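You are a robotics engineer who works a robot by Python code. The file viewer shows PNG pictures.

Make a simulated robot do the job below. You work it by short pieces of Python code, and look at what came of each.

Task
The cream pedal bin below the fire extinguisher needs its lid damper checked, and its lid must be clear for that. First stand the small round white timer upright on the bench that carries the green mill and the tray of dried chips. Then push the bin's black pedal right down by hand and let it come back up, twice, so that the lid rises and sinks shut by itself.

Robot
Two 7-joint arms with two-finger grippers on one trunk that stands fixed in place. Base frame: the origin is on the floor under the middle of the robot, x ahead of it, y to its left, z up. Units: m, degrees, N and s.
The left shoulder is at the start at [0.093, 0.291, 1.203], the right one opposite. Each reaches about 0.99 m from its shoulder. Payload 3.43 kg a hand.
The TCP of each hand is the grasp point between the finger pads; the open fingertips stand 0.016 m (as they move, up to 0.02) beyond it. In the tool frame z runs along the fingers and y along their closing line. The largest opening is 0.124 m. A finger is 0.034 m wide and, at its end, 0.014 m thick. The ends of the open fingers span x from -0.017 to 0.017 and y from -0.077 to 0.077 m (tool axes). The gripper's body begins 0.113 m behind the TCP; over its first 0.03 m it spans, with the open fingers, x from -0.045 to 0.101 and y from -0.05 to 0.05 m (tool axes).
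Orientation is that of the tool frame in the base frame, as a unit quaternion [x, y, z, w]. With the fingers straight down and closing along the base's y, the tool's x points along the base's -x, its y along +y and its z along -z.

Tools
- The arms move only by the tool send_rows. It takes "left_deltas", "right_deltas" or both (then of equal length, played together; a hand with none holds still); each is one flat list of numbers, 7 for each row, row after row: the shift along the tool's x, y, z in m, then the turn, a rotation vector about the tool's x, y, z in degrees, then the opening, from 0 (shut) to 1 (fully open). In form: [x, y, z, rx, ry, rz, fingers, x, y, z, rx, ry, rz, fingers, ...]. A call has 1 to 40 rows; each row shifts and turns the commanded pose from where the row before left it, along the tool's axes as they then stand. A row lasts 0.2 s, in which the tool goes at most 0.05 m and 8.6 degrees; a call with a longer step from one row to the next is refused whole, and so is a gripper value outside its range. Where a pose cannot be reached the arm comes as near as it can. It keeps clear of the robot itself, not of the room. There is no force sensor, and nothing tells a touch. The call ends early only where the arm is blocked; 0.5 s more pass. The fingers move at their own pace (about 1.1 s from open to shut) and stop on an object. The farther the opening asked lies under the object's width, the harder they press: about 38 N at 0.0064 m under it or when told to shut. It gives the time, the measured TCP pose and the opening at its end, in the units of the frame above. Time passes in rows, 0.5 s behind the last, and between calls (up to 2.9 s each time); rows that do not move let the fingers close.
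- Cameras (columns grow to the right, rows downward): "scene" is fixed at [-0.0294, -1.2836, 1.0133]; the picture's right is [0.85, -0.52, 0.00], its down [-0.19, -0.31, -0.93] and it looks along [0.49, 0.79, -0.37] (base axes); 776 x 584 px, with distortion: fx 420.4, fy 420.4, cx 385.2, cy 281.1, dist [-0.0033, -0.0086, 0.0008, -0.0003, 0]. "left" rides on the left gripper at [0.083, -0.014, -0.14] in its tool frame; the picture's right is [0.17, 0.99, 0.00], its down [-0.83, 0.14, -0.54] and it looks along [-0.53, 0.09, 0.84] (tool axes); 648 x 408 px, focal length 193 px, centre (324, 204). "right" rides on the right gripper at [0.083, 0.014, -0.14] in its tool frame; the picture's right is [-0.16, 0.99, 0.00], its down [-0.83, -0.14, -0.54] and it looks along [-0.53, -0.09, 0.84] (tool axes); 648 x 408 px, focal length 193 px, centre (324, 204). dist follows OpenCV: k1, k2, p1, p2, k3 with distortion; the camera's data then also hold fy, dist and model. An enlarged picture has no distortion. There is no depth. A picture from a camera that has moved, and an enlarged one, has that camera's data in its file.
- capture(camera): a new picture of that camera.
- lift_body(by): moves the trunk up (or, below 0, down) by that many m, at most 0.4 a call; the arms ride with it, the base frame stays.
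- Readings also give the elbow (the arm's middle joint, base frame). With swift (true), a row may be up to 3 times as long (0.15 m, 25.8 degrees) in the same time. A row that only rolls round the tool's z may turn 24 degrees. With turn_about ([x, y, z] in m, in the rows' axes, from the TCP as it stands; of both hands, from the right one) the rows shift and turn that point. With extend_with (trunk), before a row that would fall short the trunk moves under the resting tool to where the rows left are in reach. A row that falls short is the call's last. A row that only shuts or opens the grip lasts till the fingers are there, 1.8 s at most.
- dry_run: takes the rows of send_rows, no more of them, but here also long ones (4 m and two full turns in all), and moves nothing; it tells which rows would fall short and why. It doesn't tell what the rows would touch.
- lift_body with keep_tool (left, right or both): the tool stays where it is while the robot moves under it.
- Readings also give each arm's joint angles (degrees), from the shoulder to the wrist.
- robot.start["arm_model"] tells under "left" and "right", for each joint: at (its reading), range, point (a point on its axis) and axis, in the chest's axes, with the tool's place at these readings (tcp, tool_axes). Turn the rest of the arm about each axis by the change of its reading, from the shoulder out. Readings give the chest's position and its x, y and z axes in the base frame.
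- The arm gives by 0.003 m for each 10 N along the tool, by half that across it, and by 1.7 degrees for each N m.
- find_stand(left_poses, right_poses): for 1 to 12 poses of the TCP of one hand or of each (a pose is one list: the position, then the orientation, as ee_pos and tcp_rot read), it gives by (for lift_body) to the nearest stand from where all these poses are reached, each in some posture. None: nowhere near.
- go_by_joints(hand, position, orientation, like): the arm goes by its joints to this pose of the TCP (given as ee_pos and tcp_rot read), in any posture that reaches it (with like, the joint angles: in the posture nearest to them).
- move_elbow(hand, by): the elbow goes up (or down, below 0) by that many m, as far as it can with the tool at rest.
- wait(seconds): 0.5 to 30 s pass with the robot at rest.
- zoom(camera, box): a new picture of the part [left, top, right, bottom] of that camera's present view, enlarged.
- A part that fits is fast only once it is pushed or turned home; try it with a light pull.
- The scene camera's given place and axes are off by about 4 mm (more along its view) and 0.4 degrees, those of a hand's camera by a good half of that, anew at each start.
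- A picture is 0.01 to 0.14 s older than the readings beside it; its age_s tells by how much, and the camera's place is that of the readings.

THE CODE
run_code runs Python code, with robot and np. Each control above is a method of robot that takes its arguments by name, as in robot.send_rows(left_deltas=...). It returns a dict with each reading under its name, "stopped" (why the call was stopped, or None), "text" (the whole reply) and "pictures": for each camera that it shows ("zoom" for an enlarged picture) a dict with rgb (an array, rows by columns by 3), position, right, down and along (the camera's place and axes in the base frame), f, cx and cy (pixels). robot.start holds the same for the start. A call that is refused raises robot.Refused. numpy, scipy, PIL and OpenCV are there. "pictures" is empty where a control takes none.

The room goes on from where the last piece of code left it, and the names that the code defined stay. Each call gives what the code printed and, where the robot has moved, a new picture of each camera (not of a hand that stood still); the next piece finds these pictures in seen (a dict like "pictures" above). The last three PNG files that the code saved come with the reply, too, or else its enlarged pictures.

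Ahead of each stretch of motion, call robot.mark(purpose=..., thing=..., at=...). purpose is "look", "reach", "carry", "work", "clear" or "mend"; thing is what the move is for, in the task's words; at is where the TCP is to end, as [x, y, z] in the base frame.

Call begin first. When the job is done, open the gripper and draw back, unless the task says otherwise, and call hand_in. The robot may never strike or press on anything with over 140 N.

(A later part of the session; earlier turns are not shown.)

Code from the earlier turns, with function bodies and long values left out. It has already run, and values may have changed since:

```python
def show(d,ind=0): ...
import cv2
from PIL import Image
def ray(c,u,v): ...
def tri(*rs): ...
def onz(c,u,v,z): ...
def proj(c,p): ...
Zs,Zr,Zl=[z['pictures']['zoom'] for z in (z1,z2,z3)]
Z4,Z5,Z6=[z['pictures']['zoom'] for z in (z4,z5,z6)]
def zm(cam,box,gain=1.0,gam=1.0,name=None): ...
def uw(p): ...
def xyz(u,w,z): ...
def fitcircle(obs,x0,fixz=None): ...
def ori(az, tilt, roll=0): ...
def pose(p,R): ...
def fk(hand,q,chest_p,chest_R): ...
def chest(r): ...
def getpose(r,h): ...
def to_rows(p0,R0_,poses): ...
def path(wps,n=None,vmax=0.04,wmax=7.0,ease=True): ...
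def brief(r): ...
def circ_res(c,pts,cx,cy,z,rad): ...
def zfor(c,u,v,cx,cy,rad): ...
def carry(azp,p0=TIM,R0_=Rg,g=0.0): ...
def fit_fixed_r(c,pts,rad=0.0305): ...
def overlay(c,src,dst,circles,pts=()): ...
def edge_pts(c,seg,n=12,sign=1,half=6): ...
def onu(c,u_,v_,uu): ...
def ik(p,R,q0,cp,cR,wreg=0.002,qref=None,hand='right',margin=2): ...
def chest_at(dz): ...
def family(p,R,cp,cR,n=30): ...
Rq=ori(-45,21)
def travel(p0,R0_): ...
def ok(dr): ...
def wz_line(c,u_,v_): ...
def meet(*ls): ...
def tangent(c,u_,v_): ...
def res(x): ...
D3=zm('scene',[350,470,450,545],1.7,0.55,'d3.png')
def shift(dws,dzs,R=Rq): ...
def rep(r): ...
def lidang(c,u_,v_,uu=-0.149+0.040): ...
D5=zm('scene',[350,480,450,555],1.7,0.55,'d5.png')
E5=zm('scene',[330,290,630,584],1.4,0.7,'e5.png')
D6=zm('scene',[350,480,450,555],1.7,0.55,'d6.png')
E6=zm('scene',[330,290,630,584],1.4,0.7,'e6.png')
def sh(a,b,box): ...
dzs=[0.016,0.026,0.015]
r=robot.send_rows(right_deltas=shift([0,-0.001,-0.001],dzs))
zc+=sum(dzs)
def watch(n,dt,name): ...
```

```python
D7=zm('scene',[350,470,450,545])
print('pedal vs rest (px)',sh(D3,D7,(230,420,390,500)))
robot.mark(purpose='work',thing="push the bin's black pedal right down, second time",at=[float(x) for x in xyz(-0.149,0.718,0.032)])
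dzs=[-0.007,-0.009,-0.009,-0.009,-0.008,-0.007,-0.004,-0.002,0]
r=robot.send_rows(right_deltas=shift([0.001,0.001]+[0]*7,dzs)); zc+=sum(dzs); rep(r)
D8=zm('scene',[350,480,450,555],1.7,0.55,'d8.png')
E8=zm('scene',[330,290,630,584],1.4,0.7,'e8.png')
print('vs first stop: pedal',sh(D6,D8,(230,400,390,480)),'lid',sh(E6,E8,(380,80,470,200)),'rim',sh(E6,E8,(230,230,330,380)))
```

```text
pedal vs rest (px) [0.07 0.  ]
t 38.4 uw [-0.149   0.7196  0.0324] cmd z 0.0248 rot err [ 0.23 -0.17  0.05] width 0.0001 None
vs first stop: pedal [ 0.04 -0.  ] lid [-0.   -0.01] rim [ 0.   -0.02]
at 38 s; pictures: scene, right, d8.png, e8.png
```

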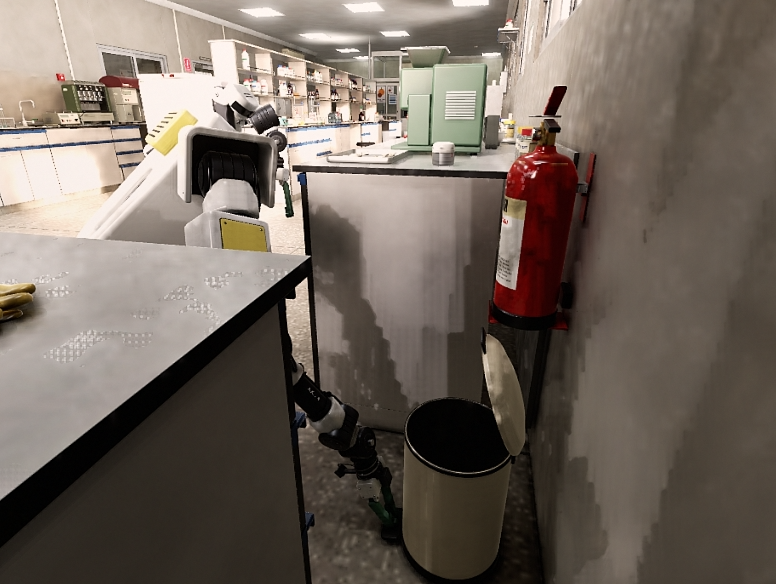

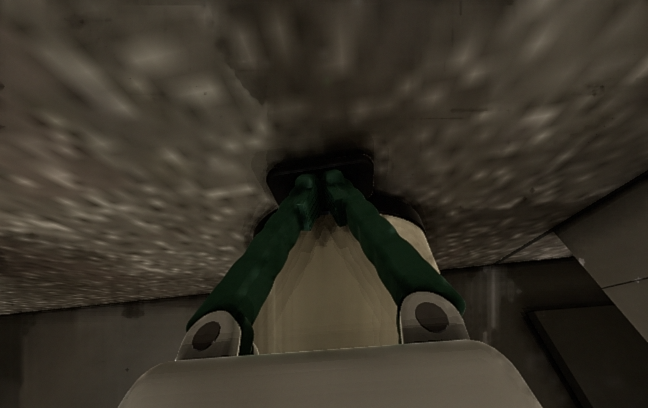

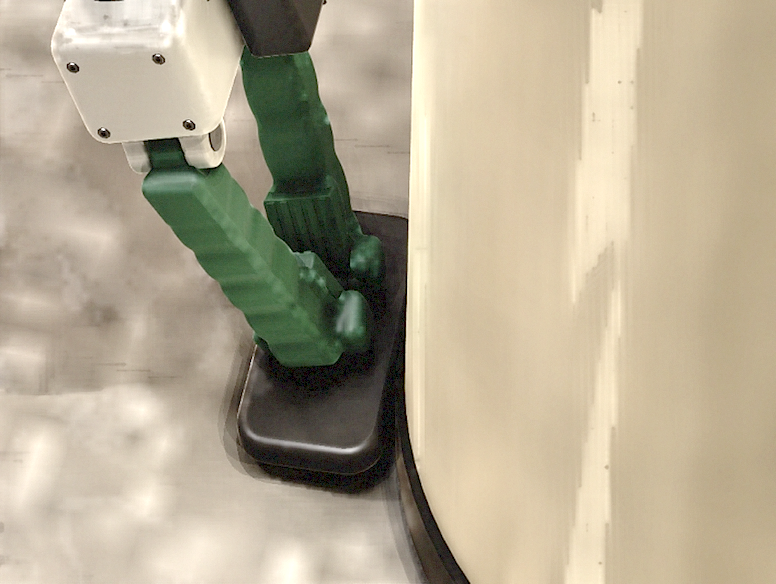

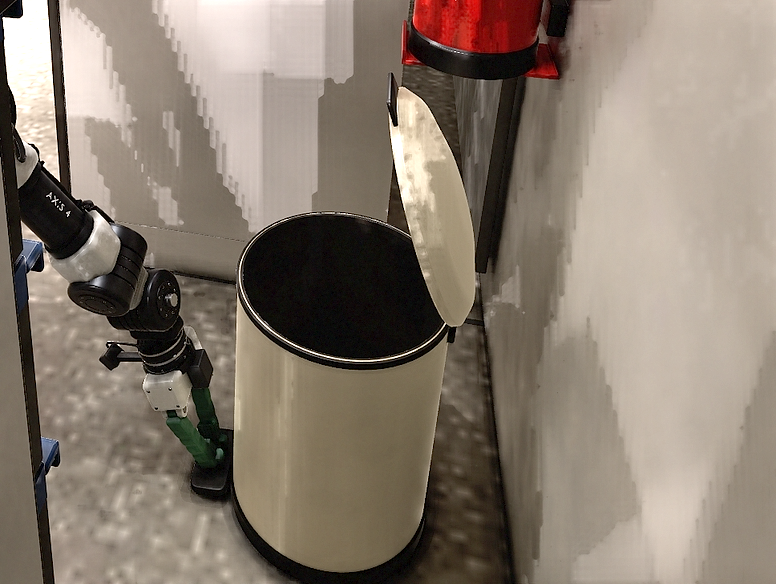

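```python
END=xyz(-0.149,0.635,0.19)
dzs=[0.016,0.026,0.026]
rows=shift([0,-0.001,-0.004],dzs)
p0=xyz(-0.149,0.712,zc+sum(dzs))
rest=[(p0+(END-p0)*s,Rq,g) for s,g in((0.24,0.3),(0.5,0.6),(0.74,1.0),(0.92,1.0),(1.0,1.0))]
rows+=to_rows(p0,Rq,rest)
dr=robot.dry_run(right_deltas=rows); print(dr['text']); assert ok(dr)
robot.mark(purpose='clear',thing="let the bin's black pedal come back up, second time, and draw back",at=[float(x) for x in END])
r=robot.send_rows(right_deltas=rows); print(r['text'])
watch(2,1.5,'w2.png')
D9=zm('scene',[350,470,450,545],1.7,0.55,'d9.png')
Zs2=zm('scene',[360,370,560,584])
print('pedal vs rest',sh(D3,D9,(230,420,390,500)),'lid rim vs start',sh(Zs,Zs2,(230,170,540,300)),'tab',sh(Zs,Zs2,(200,95,250,175)),'base',sh(Zs,Zs2,(220,440,500,580)))
Z42=zm('scene',[280,50,540,245],1,1,'bench.png')
print('tray',sh(Z4,Z42,(130,290,385,345)),'mill',sh(Z4,Z42,(480,40,630,220)),'jars/ext',sh(Z4,Z42,(670,200,776,560)))
```

```text
every row is in reach
clock: 40.4
left_ee_pos: [0.4298, 0.2493, 0.6811]
left_tcp_rot: [-0.342, 0.937, 0.022, -0.067]
left_width: 0.124
left_joint angles: [169.4, 43.6, -99.6, 143.9, -76.7, 31.7, -128.3]
left_elbow: [0.4339, 0.5345, 1.0315]
right_ee_pos: [0.3444, -0.5541, 0.1888]
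right_tcp_rot: [0.376, 0.908, -0.07, 0.17]
right_width: 0.124
right_joint angles: [7.9, 47.9, -10.4, 102.0, -7.7, -46.1, 93.2]
right_elbow: [0.0338, -0.5716, 0.6554]
right joints allow a turn about the tool's z of: [120.0, -300.0]
trunk travel left (down, up): [-0.042, 0.549]
chest position: [0.1608, 0.0003, 0.8943]
chest axes: [[0.6759, 0.0, -0.737], [0.0, 1.0, -0.0001], [0.737, 0.0, 0.6759]]
41.9
pedal vs rest [ 0.03 -0.03] lid rim vs start [0.13 0.06] tab [-0.07 -0.12] base [ 0.22 -0.12]
tray [-0.02  0.38] mill [ 0.17 -0.03] jars/ext [0.01 0.01]
at 42 s; pictures: scene, right, w2.png, d9.png, bench.png
```

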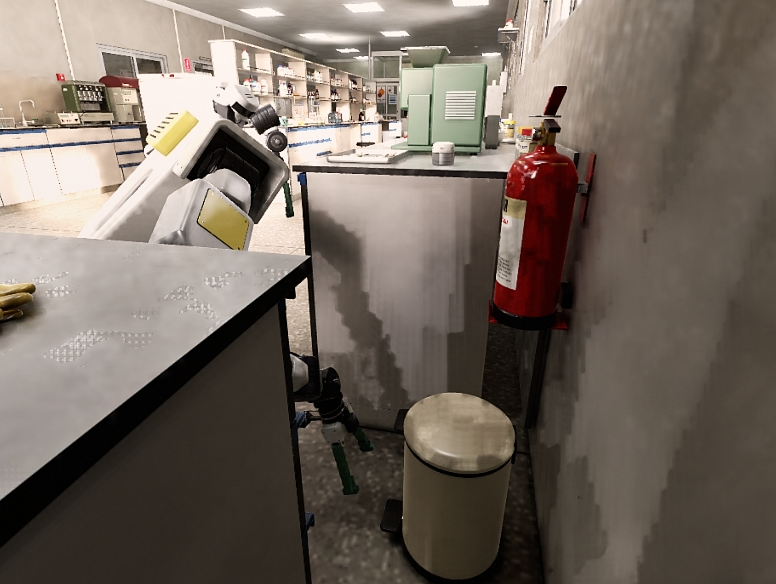

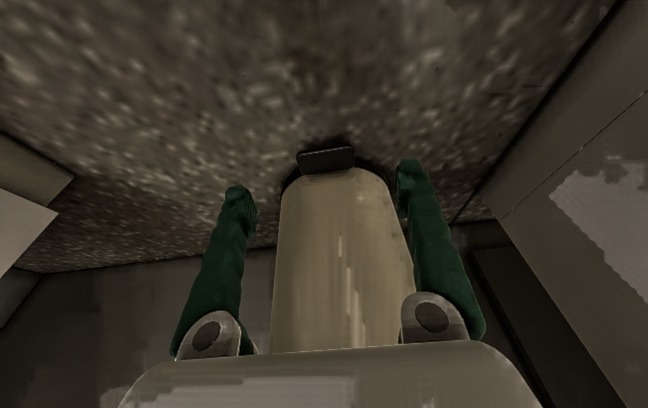

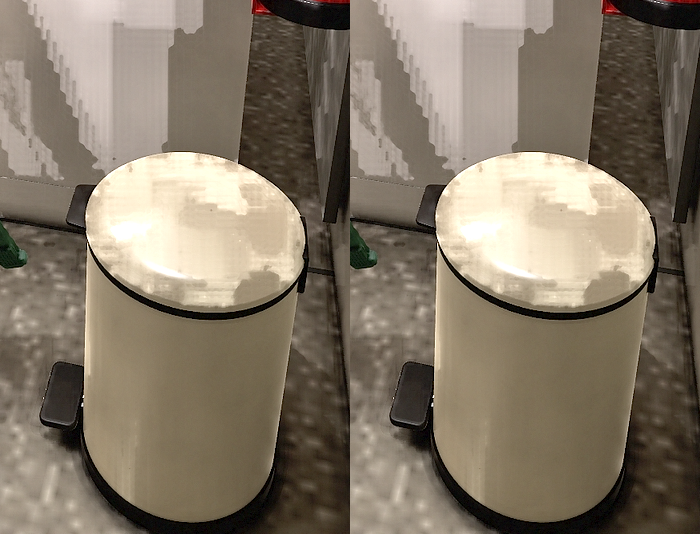

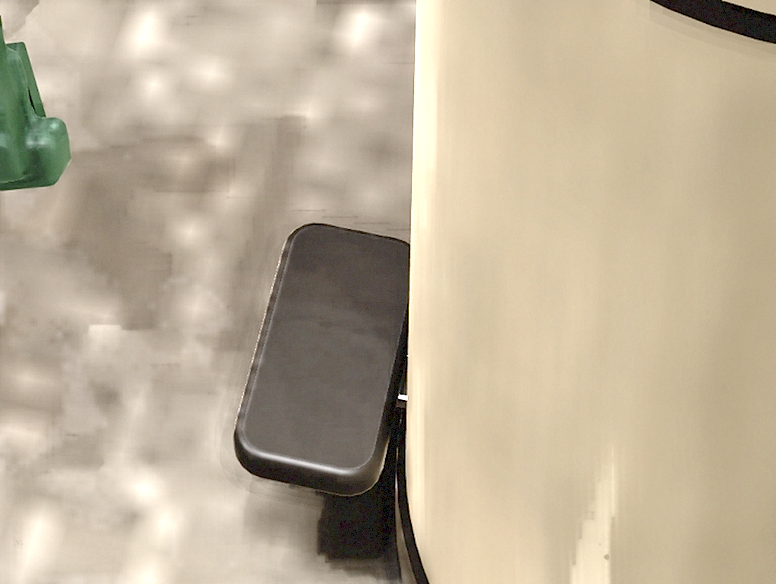

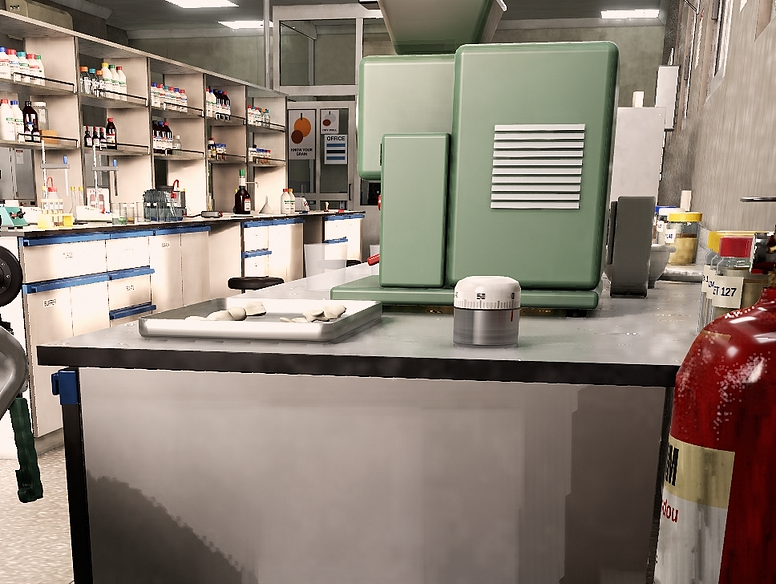

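Request:
hand_in()

```text
Handed in.
```

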